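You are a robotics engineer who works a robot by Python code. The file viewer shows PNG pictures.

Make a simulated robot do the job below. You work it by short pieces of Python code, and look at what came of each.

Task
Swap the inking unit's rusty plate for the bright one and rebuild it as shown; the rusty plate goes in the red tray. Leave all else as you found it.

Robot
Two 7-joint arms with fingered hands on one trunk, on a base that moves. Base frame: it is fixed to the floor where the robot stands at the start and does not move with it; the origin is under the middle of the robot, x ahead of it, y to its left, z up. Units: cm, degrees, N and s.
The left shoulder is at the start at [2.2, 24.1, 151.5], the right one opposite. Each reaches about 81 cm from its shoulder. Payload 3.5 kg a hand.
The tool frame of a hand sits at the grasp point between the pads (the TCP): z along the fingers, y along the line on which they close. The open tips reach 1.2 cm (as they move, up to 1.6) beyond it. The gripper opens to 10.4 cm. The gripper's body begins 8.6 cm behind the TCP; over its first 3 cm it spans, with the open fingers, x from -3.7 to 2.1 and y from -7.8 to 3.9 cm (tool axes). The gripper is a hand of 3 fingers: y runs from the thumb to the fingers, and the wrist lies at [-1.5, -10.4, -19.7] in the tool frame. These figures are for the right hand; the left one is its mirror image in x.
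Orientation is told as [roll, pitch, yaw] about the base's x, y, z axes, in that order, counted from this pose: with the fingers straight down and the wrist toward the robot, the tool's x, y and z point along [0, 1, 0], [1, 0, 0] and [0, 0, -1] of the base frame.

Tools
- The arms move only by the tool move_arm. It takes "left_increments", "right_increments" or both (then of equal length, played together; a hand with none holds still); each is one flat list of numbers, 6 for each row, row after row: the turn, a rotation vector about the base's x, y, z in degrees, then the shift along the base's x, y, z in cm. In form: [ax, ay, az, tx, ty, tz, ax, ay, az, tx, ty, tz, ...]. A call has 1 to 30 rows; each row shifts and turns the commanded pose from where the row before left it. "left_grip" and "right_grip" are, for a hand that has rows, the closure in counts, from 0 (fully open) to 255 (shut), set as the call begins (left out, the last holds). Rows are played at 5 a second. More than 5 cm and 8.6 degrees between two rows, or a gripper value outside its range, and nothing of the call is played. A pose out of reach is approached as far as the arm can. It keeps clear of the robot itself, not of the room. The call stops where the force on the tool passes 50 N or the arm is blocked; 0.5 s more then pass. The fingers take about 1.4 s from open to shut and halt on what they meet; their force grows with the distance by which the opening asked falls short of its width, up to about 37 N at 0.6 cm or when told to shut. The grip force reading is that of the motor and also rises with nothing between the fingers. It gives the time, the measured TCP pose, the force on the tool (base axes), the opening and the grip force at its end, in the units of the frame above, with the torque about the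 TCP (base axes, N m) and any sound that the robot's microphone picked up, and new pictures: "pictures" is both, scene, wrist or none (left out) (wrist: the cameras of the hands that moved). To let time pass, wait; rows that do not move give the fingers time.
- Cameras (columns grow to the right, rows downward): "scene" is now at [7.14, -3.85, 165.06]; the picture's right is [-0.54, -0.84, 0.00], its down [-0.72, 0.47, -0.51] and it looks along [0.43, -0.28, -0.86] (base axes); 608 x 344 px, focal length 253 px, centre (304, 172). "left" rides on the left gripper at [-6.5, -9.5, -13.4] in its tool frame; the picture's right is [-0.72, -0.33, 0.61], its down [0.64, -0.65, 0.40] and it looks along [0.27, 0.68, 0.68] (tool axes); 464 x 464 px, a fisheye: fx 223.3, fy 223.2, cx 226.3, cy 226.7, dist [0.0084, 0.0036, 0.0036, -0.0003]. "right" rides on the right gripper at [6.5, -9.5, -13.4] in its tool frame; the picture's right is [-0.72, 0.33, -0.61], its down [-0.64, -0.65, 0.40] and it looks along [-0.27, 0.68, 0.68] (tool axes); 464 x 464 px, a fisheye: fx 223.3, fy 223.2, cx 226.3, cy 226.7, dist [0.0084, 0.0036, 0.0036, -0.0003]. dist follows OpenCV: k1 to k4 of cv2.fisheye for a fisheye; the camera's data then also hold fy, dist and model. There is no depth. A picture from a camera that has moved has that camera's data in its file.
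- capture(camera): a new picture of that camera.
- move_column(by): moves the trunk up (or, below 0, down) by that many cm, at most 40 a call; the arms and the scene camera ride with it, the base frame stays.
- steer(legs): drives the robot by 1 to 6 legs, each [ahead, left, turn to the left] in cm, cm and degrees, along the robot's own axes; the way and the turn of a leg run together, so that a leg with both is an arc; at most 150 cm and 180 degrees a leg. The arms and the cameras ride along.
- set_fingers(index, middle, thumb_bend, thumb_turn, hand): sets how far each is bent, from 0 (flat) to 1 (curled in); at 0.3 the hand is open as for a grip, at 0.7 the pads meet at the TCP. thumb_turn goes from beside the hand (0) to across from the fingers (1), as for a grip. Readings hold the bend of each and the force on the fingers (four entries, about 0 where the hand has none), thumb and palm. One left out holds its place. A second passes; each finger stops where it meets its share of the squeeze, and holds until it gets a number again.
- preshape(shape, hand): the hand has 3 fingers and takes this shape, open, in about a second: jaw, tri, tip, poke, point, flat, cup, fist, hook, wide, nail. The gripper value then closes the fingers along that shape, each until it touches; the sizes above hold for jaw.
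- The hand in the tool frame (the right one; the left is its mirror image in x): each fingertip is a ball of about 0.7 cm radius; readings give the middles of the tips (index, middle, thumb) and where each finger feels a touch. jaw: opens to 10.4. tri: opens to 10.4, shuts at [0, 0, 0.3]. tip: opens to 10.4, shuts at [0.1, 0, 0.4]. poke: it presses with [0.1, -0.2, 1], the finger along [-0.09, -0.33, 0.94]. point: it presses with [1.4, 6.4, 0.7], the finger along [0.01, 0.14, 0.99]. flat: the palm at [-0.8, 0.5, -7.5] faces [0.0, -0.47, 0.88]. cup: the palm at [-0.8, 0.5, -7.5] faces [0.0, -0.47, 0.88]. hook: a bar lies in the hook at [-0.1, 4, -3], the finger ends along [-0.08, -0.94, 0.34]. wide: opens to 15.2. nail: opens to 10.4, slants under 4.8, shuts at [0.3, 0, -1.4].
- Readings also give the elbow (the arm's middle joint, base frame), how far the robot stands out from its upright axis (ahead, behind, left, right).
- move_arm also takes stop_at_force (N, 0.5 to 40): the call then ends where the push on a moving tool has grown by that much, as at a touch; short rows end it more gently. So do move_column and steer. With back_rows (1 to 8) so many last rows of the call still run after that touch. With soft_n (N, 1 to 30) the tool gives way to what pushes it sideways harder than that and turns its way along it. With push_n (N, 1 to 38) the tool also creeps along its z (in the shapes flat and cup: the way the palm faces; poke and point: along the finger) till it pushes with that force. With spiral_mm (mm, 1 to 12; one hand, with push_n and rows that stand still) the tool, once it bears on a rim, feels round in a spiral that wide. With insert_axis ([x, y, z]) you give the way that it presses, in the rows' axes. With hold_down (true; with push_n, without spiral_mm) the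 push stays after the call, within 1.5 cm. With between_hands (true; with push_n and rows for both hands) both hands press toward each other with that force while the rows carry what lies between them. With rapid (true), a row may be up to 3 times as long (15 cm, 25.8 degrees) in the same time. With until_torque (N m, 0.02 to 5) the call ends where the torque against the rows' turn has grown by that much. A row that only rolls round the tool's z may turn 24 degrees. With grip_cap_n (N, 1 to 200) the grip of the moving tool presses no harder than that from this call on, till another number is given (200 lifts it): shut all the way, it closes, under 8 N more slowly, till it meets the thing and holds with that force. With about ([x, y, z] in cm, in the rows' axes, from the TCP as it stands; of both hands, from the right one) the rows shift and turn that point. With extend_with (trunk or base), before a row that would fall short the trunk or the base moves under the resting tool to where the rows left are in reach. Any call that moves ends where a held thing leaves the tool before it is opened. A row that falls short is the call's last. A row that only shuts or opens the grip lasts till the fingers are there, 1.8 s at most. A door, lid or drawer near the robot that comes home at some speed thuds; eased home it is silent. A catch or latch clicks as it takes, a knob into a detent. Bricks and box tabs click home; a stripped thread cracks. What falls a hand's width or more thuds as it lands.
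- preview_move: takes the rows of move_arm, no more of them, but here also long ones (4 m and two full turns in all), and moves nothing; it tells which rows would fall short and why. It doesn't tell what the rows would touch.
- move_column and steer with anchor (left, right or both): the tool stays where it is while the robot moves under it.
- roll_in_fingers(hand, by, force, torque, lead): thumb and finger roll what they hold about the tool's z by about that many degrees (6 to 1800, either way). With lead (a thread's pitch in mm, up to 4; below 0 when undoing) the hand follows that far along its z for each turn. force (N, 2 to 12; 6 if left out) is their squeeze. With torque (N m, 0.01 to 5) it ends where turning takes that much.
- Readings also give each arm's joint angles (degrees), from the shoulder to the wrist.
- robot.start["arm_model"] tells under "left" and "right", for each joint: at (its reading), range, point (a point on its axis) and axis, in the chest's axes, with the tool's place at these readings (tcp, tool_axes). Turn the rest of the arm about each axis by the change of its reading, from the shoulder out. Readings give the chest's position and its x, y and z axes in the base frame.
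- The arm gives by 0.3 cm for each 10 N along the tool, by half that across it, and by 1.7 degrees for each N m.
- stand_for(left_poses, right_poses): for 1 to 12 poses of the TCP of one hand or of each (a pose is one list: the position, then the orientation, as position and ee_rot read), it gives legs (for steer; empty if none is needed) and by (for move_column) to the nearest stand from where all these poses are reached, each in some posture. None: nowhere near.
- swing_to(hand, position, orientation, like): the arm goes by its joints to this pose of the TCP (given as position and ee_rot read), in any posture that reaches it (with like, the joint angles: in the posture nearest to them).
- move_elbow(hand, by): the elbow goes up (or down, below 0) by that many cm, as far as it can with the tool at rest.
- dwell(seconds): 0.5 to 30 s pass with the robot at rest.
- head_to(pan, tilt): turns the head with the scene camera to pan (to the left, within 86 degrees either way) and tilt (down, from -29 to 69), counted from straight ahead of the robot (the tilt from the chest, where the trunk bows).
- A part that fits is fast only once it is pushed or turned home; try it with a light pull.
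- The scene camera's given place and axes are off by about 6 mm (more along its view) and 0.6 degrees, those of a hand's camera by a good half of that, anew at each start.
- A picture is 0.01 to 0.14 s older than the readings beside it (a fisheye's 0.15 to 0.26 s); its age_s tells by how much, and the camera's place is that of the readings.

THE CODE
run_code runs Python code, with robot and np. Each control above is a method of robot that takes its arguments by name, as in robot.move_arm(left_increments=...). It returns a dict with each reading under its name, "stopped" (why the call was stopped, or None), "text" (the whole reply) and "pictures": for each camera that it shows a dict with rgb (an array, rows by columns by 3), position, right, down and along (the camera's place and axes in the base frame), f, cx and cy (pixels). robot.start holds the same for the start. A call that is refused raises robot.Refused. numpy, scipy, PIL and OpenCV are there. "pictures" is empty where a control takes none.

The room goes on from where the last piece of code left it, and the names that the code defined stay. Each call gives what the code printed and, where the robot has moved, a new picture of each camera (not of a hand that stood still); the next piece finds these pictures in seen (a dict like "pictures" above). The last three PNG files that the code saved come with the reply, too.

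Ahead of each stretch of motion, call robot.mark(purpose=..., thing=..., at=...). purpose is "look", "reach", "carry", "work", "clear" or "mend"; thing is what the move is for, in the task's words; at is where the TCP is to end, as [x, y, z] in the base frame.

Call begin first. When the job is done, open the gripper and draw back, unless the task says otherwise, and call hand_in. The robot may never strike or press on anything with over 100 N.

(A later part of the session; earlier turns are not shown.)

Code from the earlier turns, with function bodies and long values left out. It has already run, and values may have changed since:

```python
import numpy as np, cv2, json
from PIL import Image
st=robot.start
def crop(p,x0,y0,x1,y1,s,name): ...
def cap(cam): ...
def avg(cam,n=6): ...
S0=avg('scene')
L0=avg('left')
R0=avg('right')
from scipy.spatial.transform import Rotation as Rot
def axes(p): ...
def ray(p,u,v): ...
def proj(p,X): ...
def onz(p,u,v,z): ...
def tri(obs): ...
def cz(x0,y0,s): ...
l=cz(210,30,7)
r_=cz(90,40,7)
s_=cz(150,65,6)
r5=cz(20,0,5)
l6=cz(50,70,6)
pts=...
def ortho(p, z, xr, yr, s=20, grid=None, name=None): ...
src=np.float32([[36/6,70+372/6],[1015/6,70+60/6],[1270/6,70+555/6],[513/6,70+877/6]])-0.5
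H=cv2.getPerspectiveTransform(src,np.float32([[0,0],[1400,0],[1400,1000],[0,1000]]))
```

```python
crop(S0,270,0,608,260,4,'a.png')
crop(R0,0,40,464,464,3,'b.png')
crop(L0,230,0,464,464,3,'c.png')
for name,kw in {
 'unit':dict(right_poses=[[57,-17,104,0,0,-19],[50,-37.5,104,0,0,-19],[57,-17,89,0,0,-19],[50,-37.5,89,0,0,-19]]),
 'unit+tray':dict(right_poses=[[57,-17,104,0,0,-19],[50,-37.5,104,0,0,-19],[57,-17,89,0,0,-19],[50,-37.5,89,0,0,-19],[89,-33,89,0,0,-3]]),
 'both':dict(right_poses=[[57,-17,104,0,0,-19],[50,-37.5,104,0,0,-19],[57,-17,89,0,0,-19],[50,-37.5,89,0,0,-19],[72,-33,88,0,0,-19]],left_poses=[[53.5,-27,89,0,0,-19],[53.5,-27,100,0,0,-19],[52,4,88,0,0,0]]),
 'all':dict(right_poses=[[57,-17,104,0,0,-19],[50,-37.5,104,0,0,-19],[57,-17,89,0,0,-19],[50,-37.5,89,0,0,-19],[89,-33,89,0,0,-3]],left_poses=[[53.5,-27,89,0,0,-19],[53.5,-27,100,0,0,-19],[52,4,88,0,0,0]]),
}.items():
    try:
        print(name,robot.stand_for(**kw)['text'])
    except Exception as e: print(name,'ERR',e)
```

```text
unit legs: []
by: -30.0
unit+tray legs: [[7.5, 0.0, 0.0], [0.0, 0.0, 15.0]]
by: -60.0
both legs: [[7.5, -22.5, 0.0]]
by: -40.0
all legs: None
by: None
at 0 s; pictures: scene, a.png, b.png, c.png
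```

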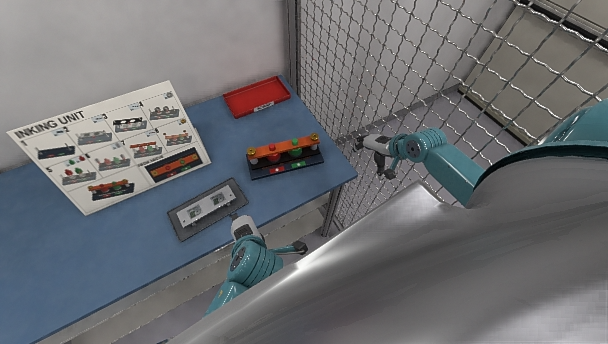

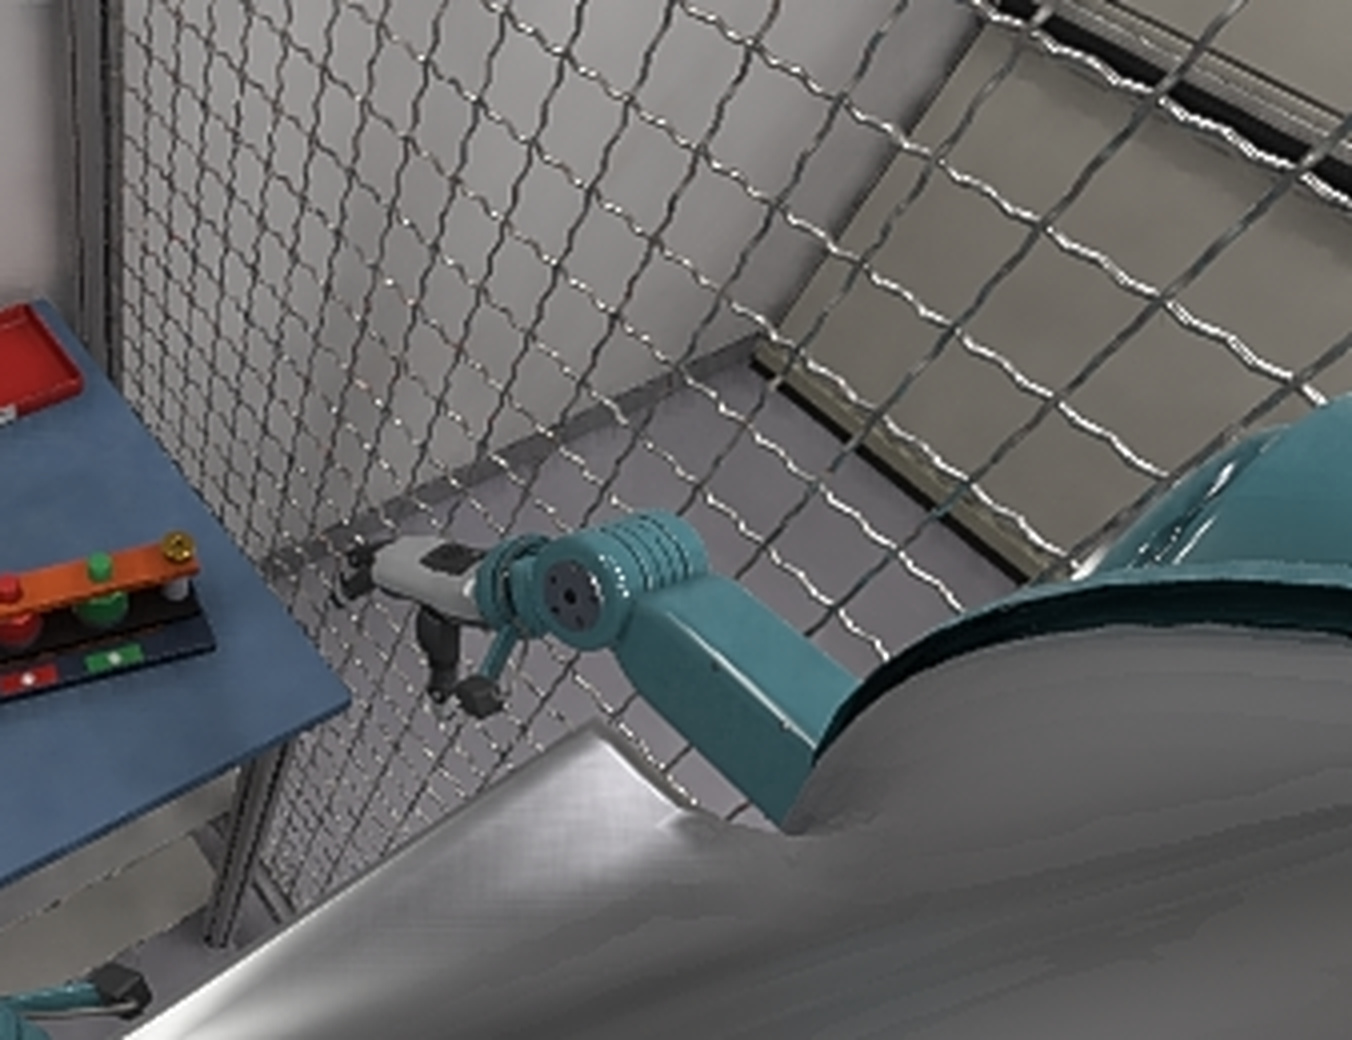

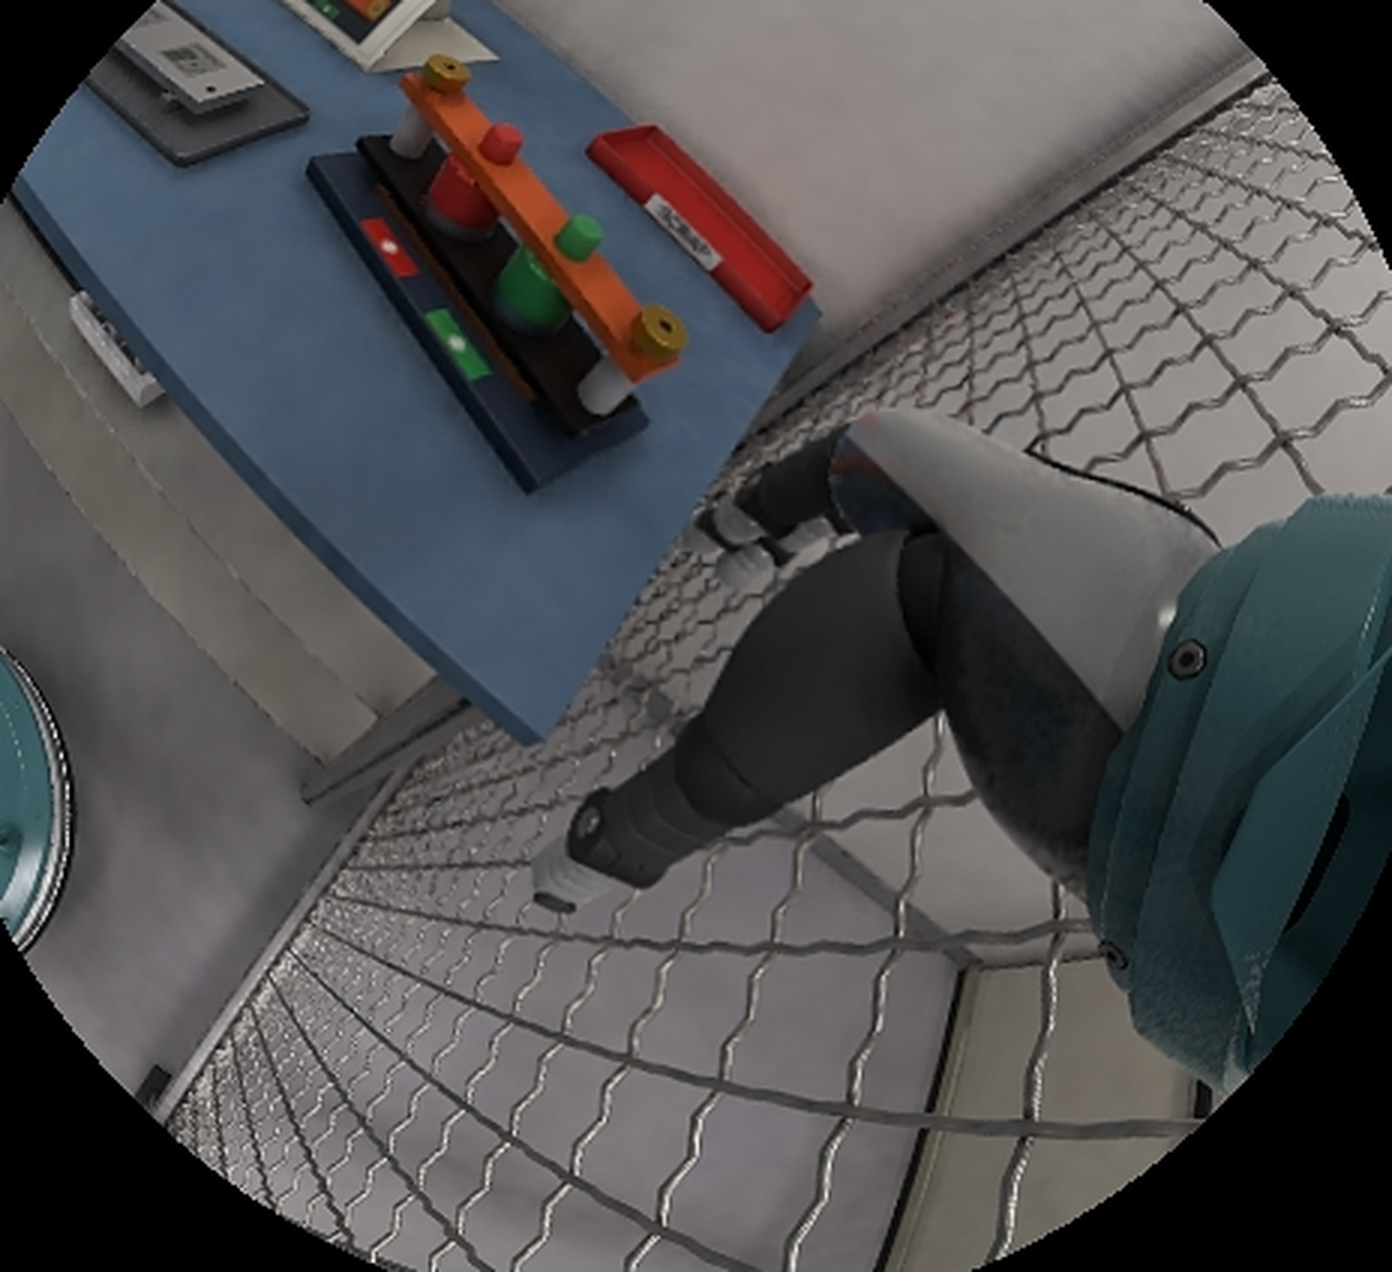

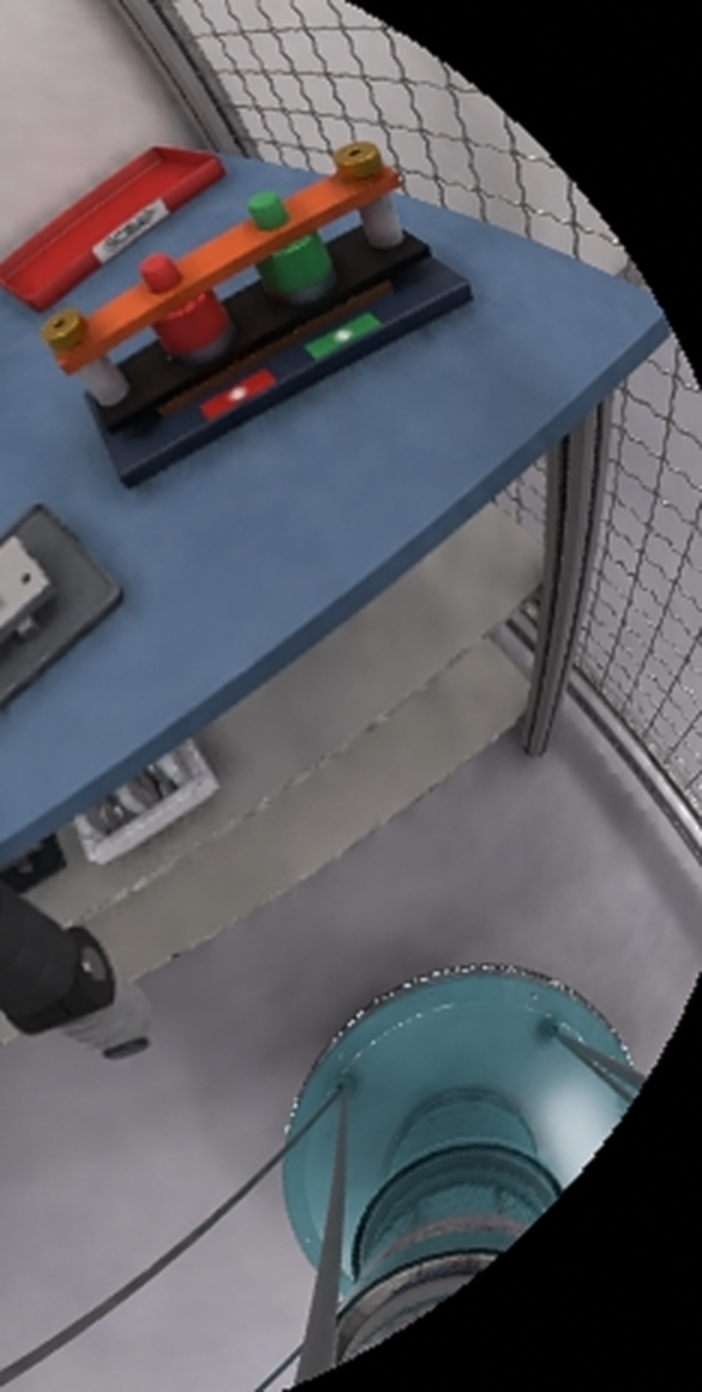

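```python
rr=cz(0,40,3); ll=cz(230,0,3); ss=cz(270,0,4)
for z in (5,10,15):
    print(z,[onz(R0,*rr(*q),z) for q in [(403,772),(300,918),(165,1110)]],[onz(L0,*ll(*q),z) for q in [(515,620),(575,685),(700,835)]],onz(S0,*ss(270,900),z))
# corner post, inner edge next to mesh
for p,qs in ((R0,[rr(1272,75),rr(900,345)]),(L0,[ll(178,25),ll(250,155)]),(S0,[ss(120,10),ss(118,370)])):
    print([ (ray(p,*q)[1][1]/ray(p,*q)[1][0]).round(3) for q in qs], p['position'])
print(tri([(R0,rr(305,800)),(L0,ll(535,755)),(S0,ss(215,945))]))
print('table corner',tri([(R0,rr(547,737)),(S0,ss(350,693))]))
```

```text
5 [array([ 52.92, -53.29,   5.  ]), array([ 23.38, -51.59,   5.  ]), array([-14.01, -48.5 ,   5.  ])] [array([ 57.91, -56.17,   5.  ]), array([ 42.25, -55.02,   5.  ]), array([ 10.66, -53.55,   5.  ])] [ 41.9  -52.27   5.  ]
10 [array([ 51.5 , -52.54,  10.  ]), array([ 23.32, -50.92,  10.  ]), array([-12.35, -47.97,  10.  ])] [array([ 56.15, -54.08,  10.  ]), array([ 41.19, -52.98,  10.  ]), array([ 11.02, -51.58,  10.  ])] [ 40.81 -50.75  10.  ]
15 [array([ 50.09, -51.78,  15.  ]), array([ 23.25, -50.25,  15.  ]), array([-10.7 , -47.44,  15.  ])] [array([ 54.38, -51.99,  15.  ]), array([ 40.13, -50.94,  15.  ]), array([ 11.38, -49.61,  15.  ])] [ 39.73 -49.24  15.  ]
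[np.float64(-0.279), np.float64(-0.293)] [ 22.02 -36.91 113.88]
[np.float64(-0.661), np.float64(-0.652)] [ 18.64  -9.79 115.96]
[np.float64(-0.627), np.float64(-0.614)] [  7.14  -3.85 165.06]
(array([ 40.5 , -42.5 ,   0.05]), [array([-0.3, -1.2]), array([-1.9, -0.4]), array([2.3, 0.7])])
table corner (array([ 36.8 , -46.85,  83.44]), [array([ 0.8, -0.4]), array([0. , 0.4])])
at 0 s; pictures: none, as the robot has not moved
```

```python
R0m=np.array([[0,1,0],[1,0,0],[0,0,-1]],float).T  # columns: tool x,y,z in base
def Rtool(rpy): return Rot.from_euler('xyz',rpy,degrees=True).as_matrix()@R0m
pv=robot.preview_move(right_increments=[0,0,0,0,5,8, 0,0,-19,18.6,0.7,-2])
print({k:v for k,v in pv.items() if k!='pictures'})
pv=robot.preview_move(right_increments=[0,0,0,0,5,8, 0,0,-3,57,5,-19])
print(pv['text'])
for tr in ([89,-33,89,0,0,-3],[87,-31,89,0,0,0],[87,-31,89,0,0,15],[80,-31,89,0,0,0],[75,-31,89,0,0,0],[70,-31,89,0,0,0],[65,-31,89,0,0,0],[87,-31,90,0,-15,0],[87,-31,90,0,-30,0]):
    print(tr,robot.stand_for(right_poses=[tr])['text'].replace('\n',' '))
```

```text
{'stopped': None, 'text': 'every row is in reach\nright fingertips at the last pose, as now bent (base frame): [[55.7, -39.0, 106.1], [55.3, -40.6, 106.0], [44.5, -35.7, 106.2]]', 'every row is in reach': '', 'right fingertips at the last pose, as now bent (base frame)': [[55.7, -39.0, 106.1], [55.3, -40.6, 106.0], [44.5, -35.7, 106.2]]}
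right hand would fall short: row 2 (row 2: the arm is stretched; short by 30.9 cm and 1.0 degrees; no clear posture reaches the last pose from here; it does with the base 20.0 cm ahead and 0.0 to the left and the trunk moved by -30.0; with extend_with the robot looks for a place from which the rows are in reach)
right fingertips at the last pose, as now bent (base frame): [[94.3, -33.1, 89.1], [94.3, -34.8, 89.0], [82.6, -33.1, 89.2]]
[89, -33, 89, 0, 0, -3] legs: [[15.0, -7.5, 0.0], [0.0, 0.0, 30.0]] by: -40.0
[87, -31, 89, 0, 0, 0] legs: [[15.0, -7.5, 0.0], [0.0, 0.0, 15.0]] by: -40.0
[87, -31, 89, 0, 0, 15] legs: [[15.0, -15.0, 0.0], [0.0, 0.0, 15.0]] by: -40.0
[80, -31, 89, 0, 0, 0] legs: [[15.0, 0.0, 0.0]] by: -40.0
[75, -31, 89, 0, 0, 0] legs: [[15.0, 0.0, 0.0]] by: -30.0
[70, -31, 89, 0, 0, 0] legs: [[15.0, -7.5, 0.0]] by: -20.0
[65, -31, 89, 0, 0, 0] legs: [] by: -40.0
[87, -31, 90, 0, -15, 0] legs: [[15.0, 0.0, 0.0], [0.0, 0.0, 15.0]] by: -40.0
[87, -31, 90, 0, -30, 0] legs: [[15.0, 0.0, 0.0]] by: -40.0
at 0 s; pictures: scene
```

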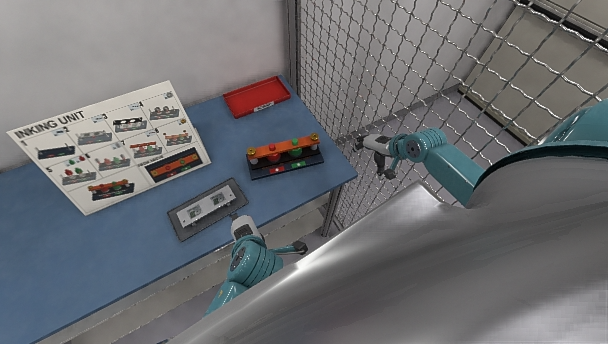

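```python
for x in (60,64,68,71,74,77,80,83):
    pv=robot.preview_move(right_increments=[0,0,0,0,5,8, 0,0,0,x-31.48,-24+38.2,89-108.47])
    print(x,pv['text'].split('\n')[0][40:330])
```

```text
60 2: the arm is stretched; short by 6.2 cm and 0.0 degrees; the last pose is in reach with the trunk moved by -15.0 cm; with extend_with the robot looks for a place from which the rows are in reach)
64 2: the arm is stretched; short by 9.5 cm and 0.0 degrees; the last pose is in reach with the trunk moved by -25.0 cm; with extend_with the robot looks for a place from which the rows are in reach)
68 2: the arm is stretched; short by 12.8 cm and 0.0 degrees; the last pose is in reach with the trunk moved by -30.0 cm; with extend_with the robot looks for a place from which the rows are in reach)
71 2: the arm is stretched; short by 15.5 cm and 0.0 degrees; the last pose is in reach with the trunk moved by -35.0 cm; with extend_with the robot looks for a place from which the rows are in reach)
74 2: the arm is stretched; short by 18.0 cm and 0.0 degrees; the last pose is in reach with the trunk moved by -40.0 cm; with extend_with the robot looks for a place from which the rows are in reach)
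77 2: the arm is stretched; short by 20.7 cm and 0.0 degrees; the last pose is in reach with the trunk moved by -50.0 cm; with extend_with the robot looks for a place from which the rows are in reach)
80 2: the arm is stretched; short by 23.4 cm and 0.0 degrees; the last pose is in reach with the trunk moved by -45.0 cm; with extend_with the robot looks for a place from which the rows are in reach)
83 2: the arm is stretched; short by 26.1 cm and 0.0 degrees; the last pose is in reach with the trunk moved by -55.0 cm; with extend_with the robot looks for a place from which the rows are in reach)
at 0 s; pictures: scene
```

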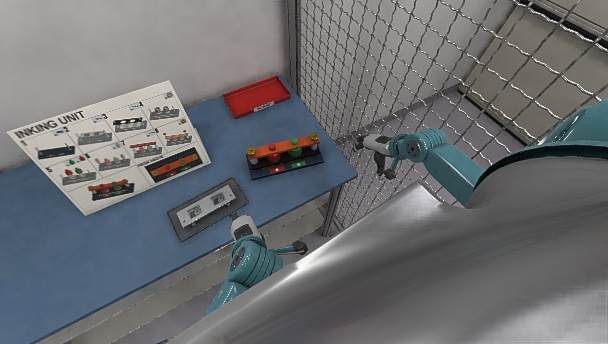

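```python
from scipy.spatial.transform import Slerp
last=dict(st)
def upd(r):
    for k,v in r.items():
        if k!='pictures': last[k]=v
    return r
def show(r,h='right'):
    keys=[h+'_position',h+'_ee_rot',h+'_contact_force',h+'_moment',h+'_opening',h+'_grip_force',h+'_finger forces',h+'_fingertips',h+'_elbow']
    print('t',r.get('t'),'stopped:',r['stopped'],'|',' '.join('%s=%s'%(k[len(h)+1:],r.get(k)) for k in keys))
    for k in r:
        if k not in st and k!='pictures': print('   ',k,':',r[k])
def plan(p0,rpy0,wps,acc=30.,n=None):
    # wps: (pos, rpy or None, speed cm/s, blend radius)
    Ps=[np.array(p0,float)]+[np.array(w[0],float) for w in wps]
    Rs=[Rot.from_euler('xyz',rpy0,degrees=True)]
    for w in wps: Rs.append(Rs[-1] if w[1] is None else Rot.from_euler('xyz',w[1],degrees=True))
    sl=Slerp(np.arange(len(Ps)),Rot.concatenate(Rs))
    L=[max(np.linalg.norm(Ps[i+1]-Ps[i]),1e-6) for i in range(len(wps))]
    b=[0]+[min(wps[i][3] if len(wps[i])>3 else 0,L[i]*0.5,L[i+1]*0.5) for i in range(len(wps)-1)]+[0]
    pts=[];par=[];vs=[]
    for i in range(len(wps)):
        d=(Ps[i+1]-Ps[i])/L[i]
        for s in np.linspace(b[i],L[i]-b[i+1],60,endpoint=(i==len(wps)-1)):
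            pts.append(Ps[i]+d*s);par.append(i+s/L[i]);vs.append(wps[i][2])
        if b[i+1]>0:
            d2=(Ps[i+2]-Ps[i+1])/L[i+1];A=Ps[i+1]-d*b[i+1];B=Ps[i+1]+d2*b[i+1]
            for s in np.linspace(0,1,40,endpoint=False):
                pts.append((1-s)**2*A+2*s*(1-s)*Ps[i+1]+s*s*B)
                par.append((1-s)*(i+1-b[i+1]/L[i])+s*(i+1+b[i+1]/L[i+1]));vs.append(min((1-s)*wps[i][2]+s*wps[i+1][2],max(4,np.sqrt(acc*b[i+1])*1.3)))
    pts=np.array(pts);par=np.clip(par,0,len(wps));vs=np.array(vs,float)
    RR=sl(par);da=np.degrees((RR[1:]*RR[:-1].inv()).magnitude())
    ds=np.maximum(np.maximum(np.linalg.norm(np.diff(pts,axis=0),axis=1),da*0.6),1e-7)
    v=vs.copy();v[0]=v[-1]=1.5
    for i in range(1,len(v)): v[i]=min(v[i],np.sqrt(v[i-1]**2+2*acc*ds[i-1]))
    for i in range(len(v)-2,-1,-1): v[i]=min(v[i],np.sqrt(v[i+1]**2+2*acc*ds[i]))
    t=np.r_[0,np.cumsum(2*ds/(v[1:]+v[:-1]))]
    N=n or max(1,int(np.ceil(t[-1]/0.2)))
    tt=np.linspace(0,t[-1],N+1)
    Q=np.stack([np.interp(tt,t,pts[:,k]) for k in range(3)],1);RQ=sl(np.interp(tt,t,par))
    return np.hstack([np.degrees((RQ[1:]*RQ[:-1].inv()).as_rotvec()),np.diff(Q,axis=0)])
def go(wps,grip=None,hand='right',hold=0,**kw):
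    rows=plan(last[hand+'_position'],last[hand+'_ee_rot'],wps)
    if hold: rows=np.vstack([rows,np.zeros((hold,6))])
    if len(rows)>30: rows=plan(last[hand+'_position'],last[hand+'_ee_rot'],wps,n=30)
    a={hand+'_increments':[float(x) for x in rows.ravel()]}
    if grip is not None: a[hand+'_grip']=int(grip)
    r=upd(robot.move_arm(**a,**kw)); show(r,hand); return r
V={'S0':S0,'L0':L0,'R0':R0}
R0['tcp']=np.array(st['right_position']);R0['rpy']=np.array(st['right_ee_rot'])
def snap(name,cam='right',n=4):
    p=avg(cam,n); 
    if cam!='scene': p['tcp']=np.array(last[cam+'_position']);p['rpy']=np.array(last[cam+'_ee_rot']);p['tips']=np.array(last[cam+'_fingertips'])
    V[name]=p; return p
rl=plan(last['left_position'],last['left_ee_rot'],[([20,28,102.5],[0,0,0],20,0)])
rr_=plan(last['right_position'],last['right_ee_rot'],[([36,-36,105.5],[0,0,-10],15,4),([42,-27,107],[0,0,-29],15,0)],n=len(rl))
print(len(rl),np.abs(rl).max(0),np.abs(rr_).max(0))
pv=robot.preview_move(left_increments=rl.ravel().tolist(),right_increments=rr_.ravel().tolist());print(pv['text'])
if 'every row is in reach' in pv['text']:
    robot.mark(purpose='reach',thing='left nut of the inking unit',at=[42,-27,107])
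    r=upd(robot.move_arm(left_increments=rl.ravel().tolist(),right_increments=rr_.ravel().tolist()));print(r['text'])
    snap('R1');snap('L1','left');snap('S1','scene')
```

```text
11 [0.01 0.   0.01 1.   3.85 0.  ] [0.02 0.   4.23 1.34 2.01 1.23]
every row is in reach
left fingertips at the last pose, as now bent (base frame): [[25.8, 27.5, 102.2], [25.9, 29.2, 102.1], [14.1, 28.1, 102.3]]
right fingertips at the last pose, as now bent (base frame): [[47.3, -29.5, 106.6], [46.6, -31.0, 106.5], [36.8, -24.3, 106.7]]
t: 2.7
left_position: [20.03, 28.16, 102.54]
left_ee_rot: [-0.2, 0.0, -0.1]
left_contact_force: [-0.4, 0.9, -0.4]
left_moment: [0.04, 0.0, 0.0]
left_opening: 10.37
left_grip_force: 0.1
left_shape: jaw
left_bend: [0.3, 0.3, 0.3, 0.97]
left_finger forces: [0.0, 0.1, 0.0, 0.0, 0.0, 0.0]
left_fingertips: [[-0.61, 5.82, 0.38], [1.18, 5.88, 0.39], [-0.02, -5.97, 0.2]]
left_joint angles: [-28.2, 62.2, -39.7, 128.0, -22.3, -51.8, 82.2]
left_elbow: [-3.48, 50.0, 136.43]
right_position: [41.9, -27.23, 106.92]
right_ee_rot: [0.1, 0.2, -29.1]
right_contact_force: [-0.4, 0.6, 0.4]
right_moment: [0.02, -0.02, 0.0]
right_opening: 10.36
right_grip_force: 0.0
right_shape: jaw
right_bend: [0.3, 0.3, 0.3, 0.97]
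right_finger forces: [0.0, 0.0, 0.0, 0.1, 0.0, 0.1]
right_fingertips: [[0.58, 5.8, 0.32], [-1.12, 5.9, 0.38], [0.02, -5.93, 0.19]]
right_joint angles: [0.6, 10.6, -9.9, 107.8, -13.4, -78.0, 41.3]
right_elbow: [5.38, -28.89, 121.6]
left joints allow a turn about the tool's z of: [50.0, -110.0]
right joints allow a turn about the tool's z of: [40.0, -230.0]
trunk travel left (down, up): [-60.9, 14.5]
robot x, y, heading: [0.2, 0.38, -0.2]
stands out: [48.5, 24.0, 57.4, 34.8]
chest position: [0.12, 0.1, 151.43]
chest axes: [[1.0, 0.0, -0.0047], [0.0, 1.0, -0.0001], [0.0047, 0.0001, 1.0]]
head pan, tilt: [-33.0, 59.1]
at 3 s; pictures: scene, right, left
```

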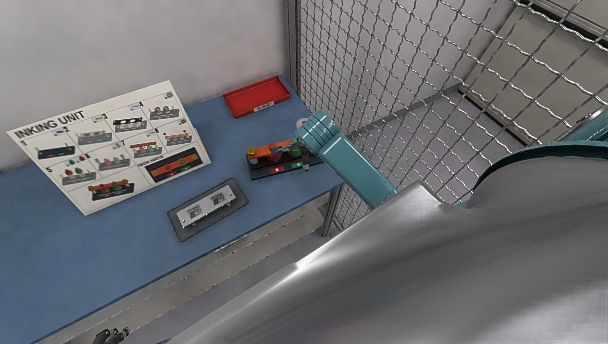

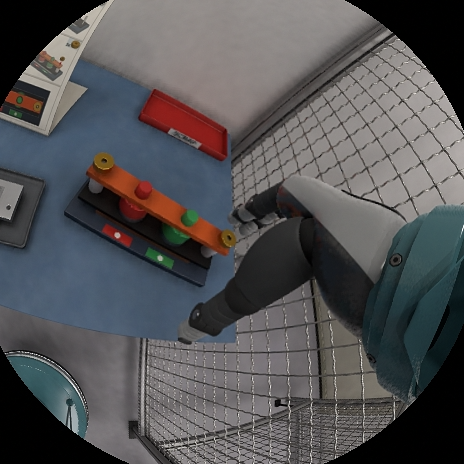

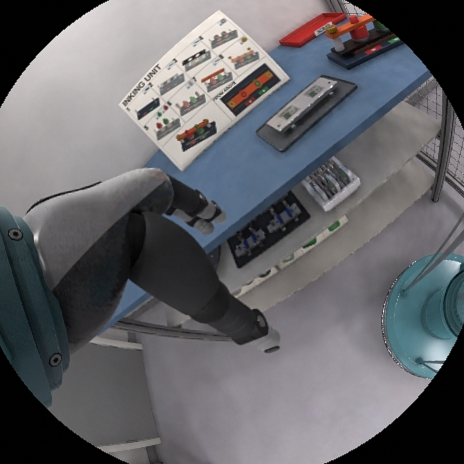

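```python
print('left side object on floor at',onz(V['L1'],160,440,0),onz(V['L1'],140,345,0))
robot.mark(purpose='reach',thing='left nut of the inking unit',at=[56,-18,107])
r=upd(robot.steer(legs=[[10,0.6,10]]));show(r);print(r['robot x, y, heading'],r['chest position'])
r=upd(robot.move_column(by=-17,anchor='right'));print(r['text'])
snap('R2');snap('S2','scene')
crop(V['R2'],100,130,330,330,5,'a.png')
```

```text
left side object on floor at [ -2.65 199.05   0.  ] [ 86.35 197.01   0.  ]
t 4.5 stopped: None | position=[56.06, -17.97, 106.94] ee_rot=[0.2, 0.1, -19.0] contact_force=[0.3, 1.1, -0.5] moment=[-0.01, -0.02, 0.01] opening=10.36 grip_force=0.0 finger forces=[0.0, 0.0, 0.1, 0.1, 0.0, 0.0] fingertips=[[0.58, 5.8, 0.32], [-1.12, 5.9, 0.38], [0.02, -5.93, 0.19]] elbow=[20.31, -26.46, 121.8]
[10.06, 1.53, 10.2] [10.25, 1.45, 151.46]
t: 7.6
left_position: [24.82, 32.73, 85.41]
left_ee_rot: [-0.1, 0.0, 10.1]
left_contact_force: [0.3, 0.4, 1.2]
left_moment: [0.0, -0.01, -0.01]
left_opening: 10.37
left_grip_force: 0.1
left_shape: jaw
left_bend: [0.3, 0.3, 0.3, 0.97]
left_finger forces: [0.1, 0.0, 0.0, 0.0, 0.1, 0.1]
left_fingertips: [[-0.61, 5.82, 0.38], [1.18, 5.88, 0.39], [-0.02, -5.97, 0.2]]
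left_joint angles: [-45.1, 43.0, -13.8, 128.6, -14.6, -43.6, 54.6]
left_elbow: [-8.92, 43.31, 117.31]
right_position: [56.0, -17.94, 107.07]
right_ee_rot: [0.2, 0.0, -19.0]
right_contact_force: [-0.7, 0.3, 0.1]
right_moment: [0.01, -0.02, 0.0]
right_opening: 10.36
right_grip_force: 0.1
right_shape: jaw
right_bend: [0.3, 0.3, 0.3, 0.97]
right_finger forces: [0.0, 0.0, 0.0, 0.1, 0.0, 0.0]
right_fingertips: [[0.58, 5.8, 0.32], [-1.12, 5.9, 0.38], [0.02, -5.93, 0.19]]
right_joint angles: [17.0, 11.0, -7.4, 130.7, -9.5, -113.3, 30.9]
right_elbow: [28.76, -25.02, 106.61]
trunk travel left (down, up): [-43.9, 31.5]
robot x, y, heading: [10.08, 1.53, 10.2]
stands out: [48.4, 24.0, 51.7, 35.0]
chest position: [11.52, 1.77, 134.6]
chest axes: [[0.9837, 0.1746, -0.0428], [-0.1748, 0.9846, 0.0001], [0.0422, 0.0074, 0.9991]]
head pan, tilt: [-33.0, 59.1]
at 8 s; pictures: scene, right, left, a.png
```

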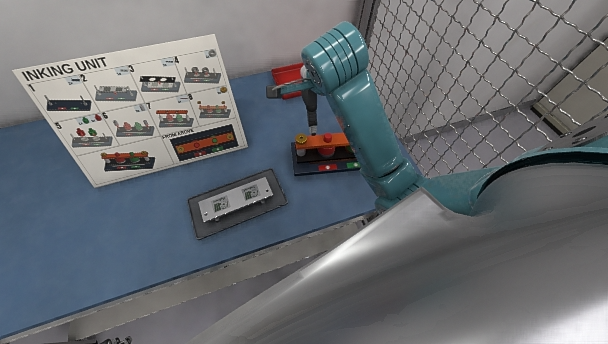

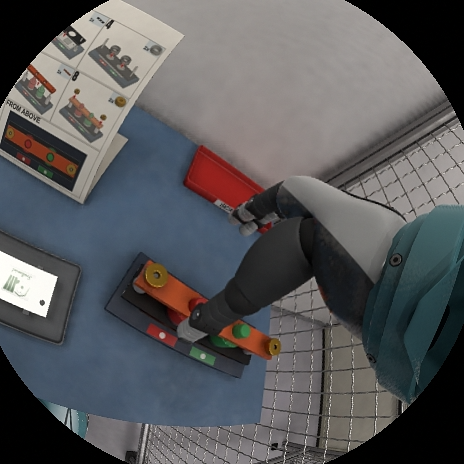

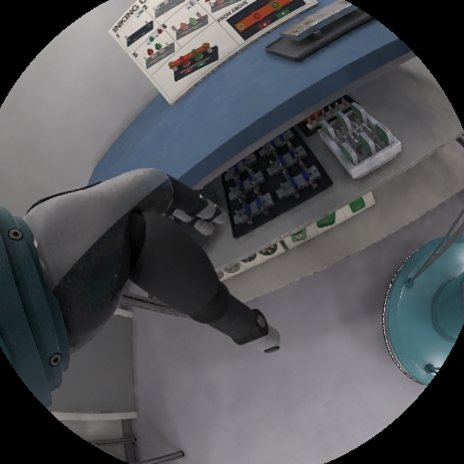

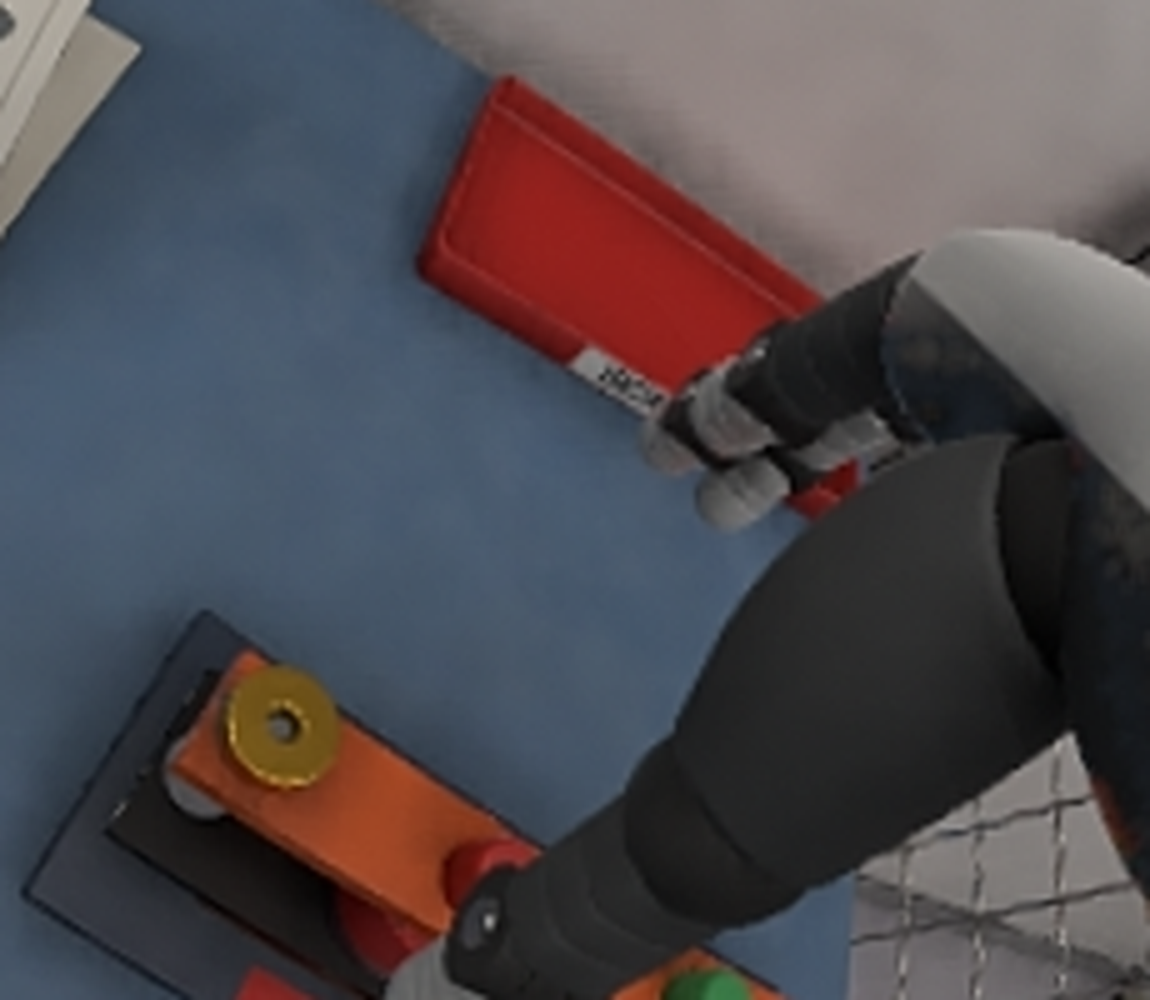

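```python
crop(V['R1'],55,140,245,295,8,'a.png')
crop(V['R2'],95,240,295,390,8,'b.png')
crop(V['R2'],0,0,200,350,4,'c.png')
```

```text
at 8 s; pictures: a.png, b.png, c.png
```

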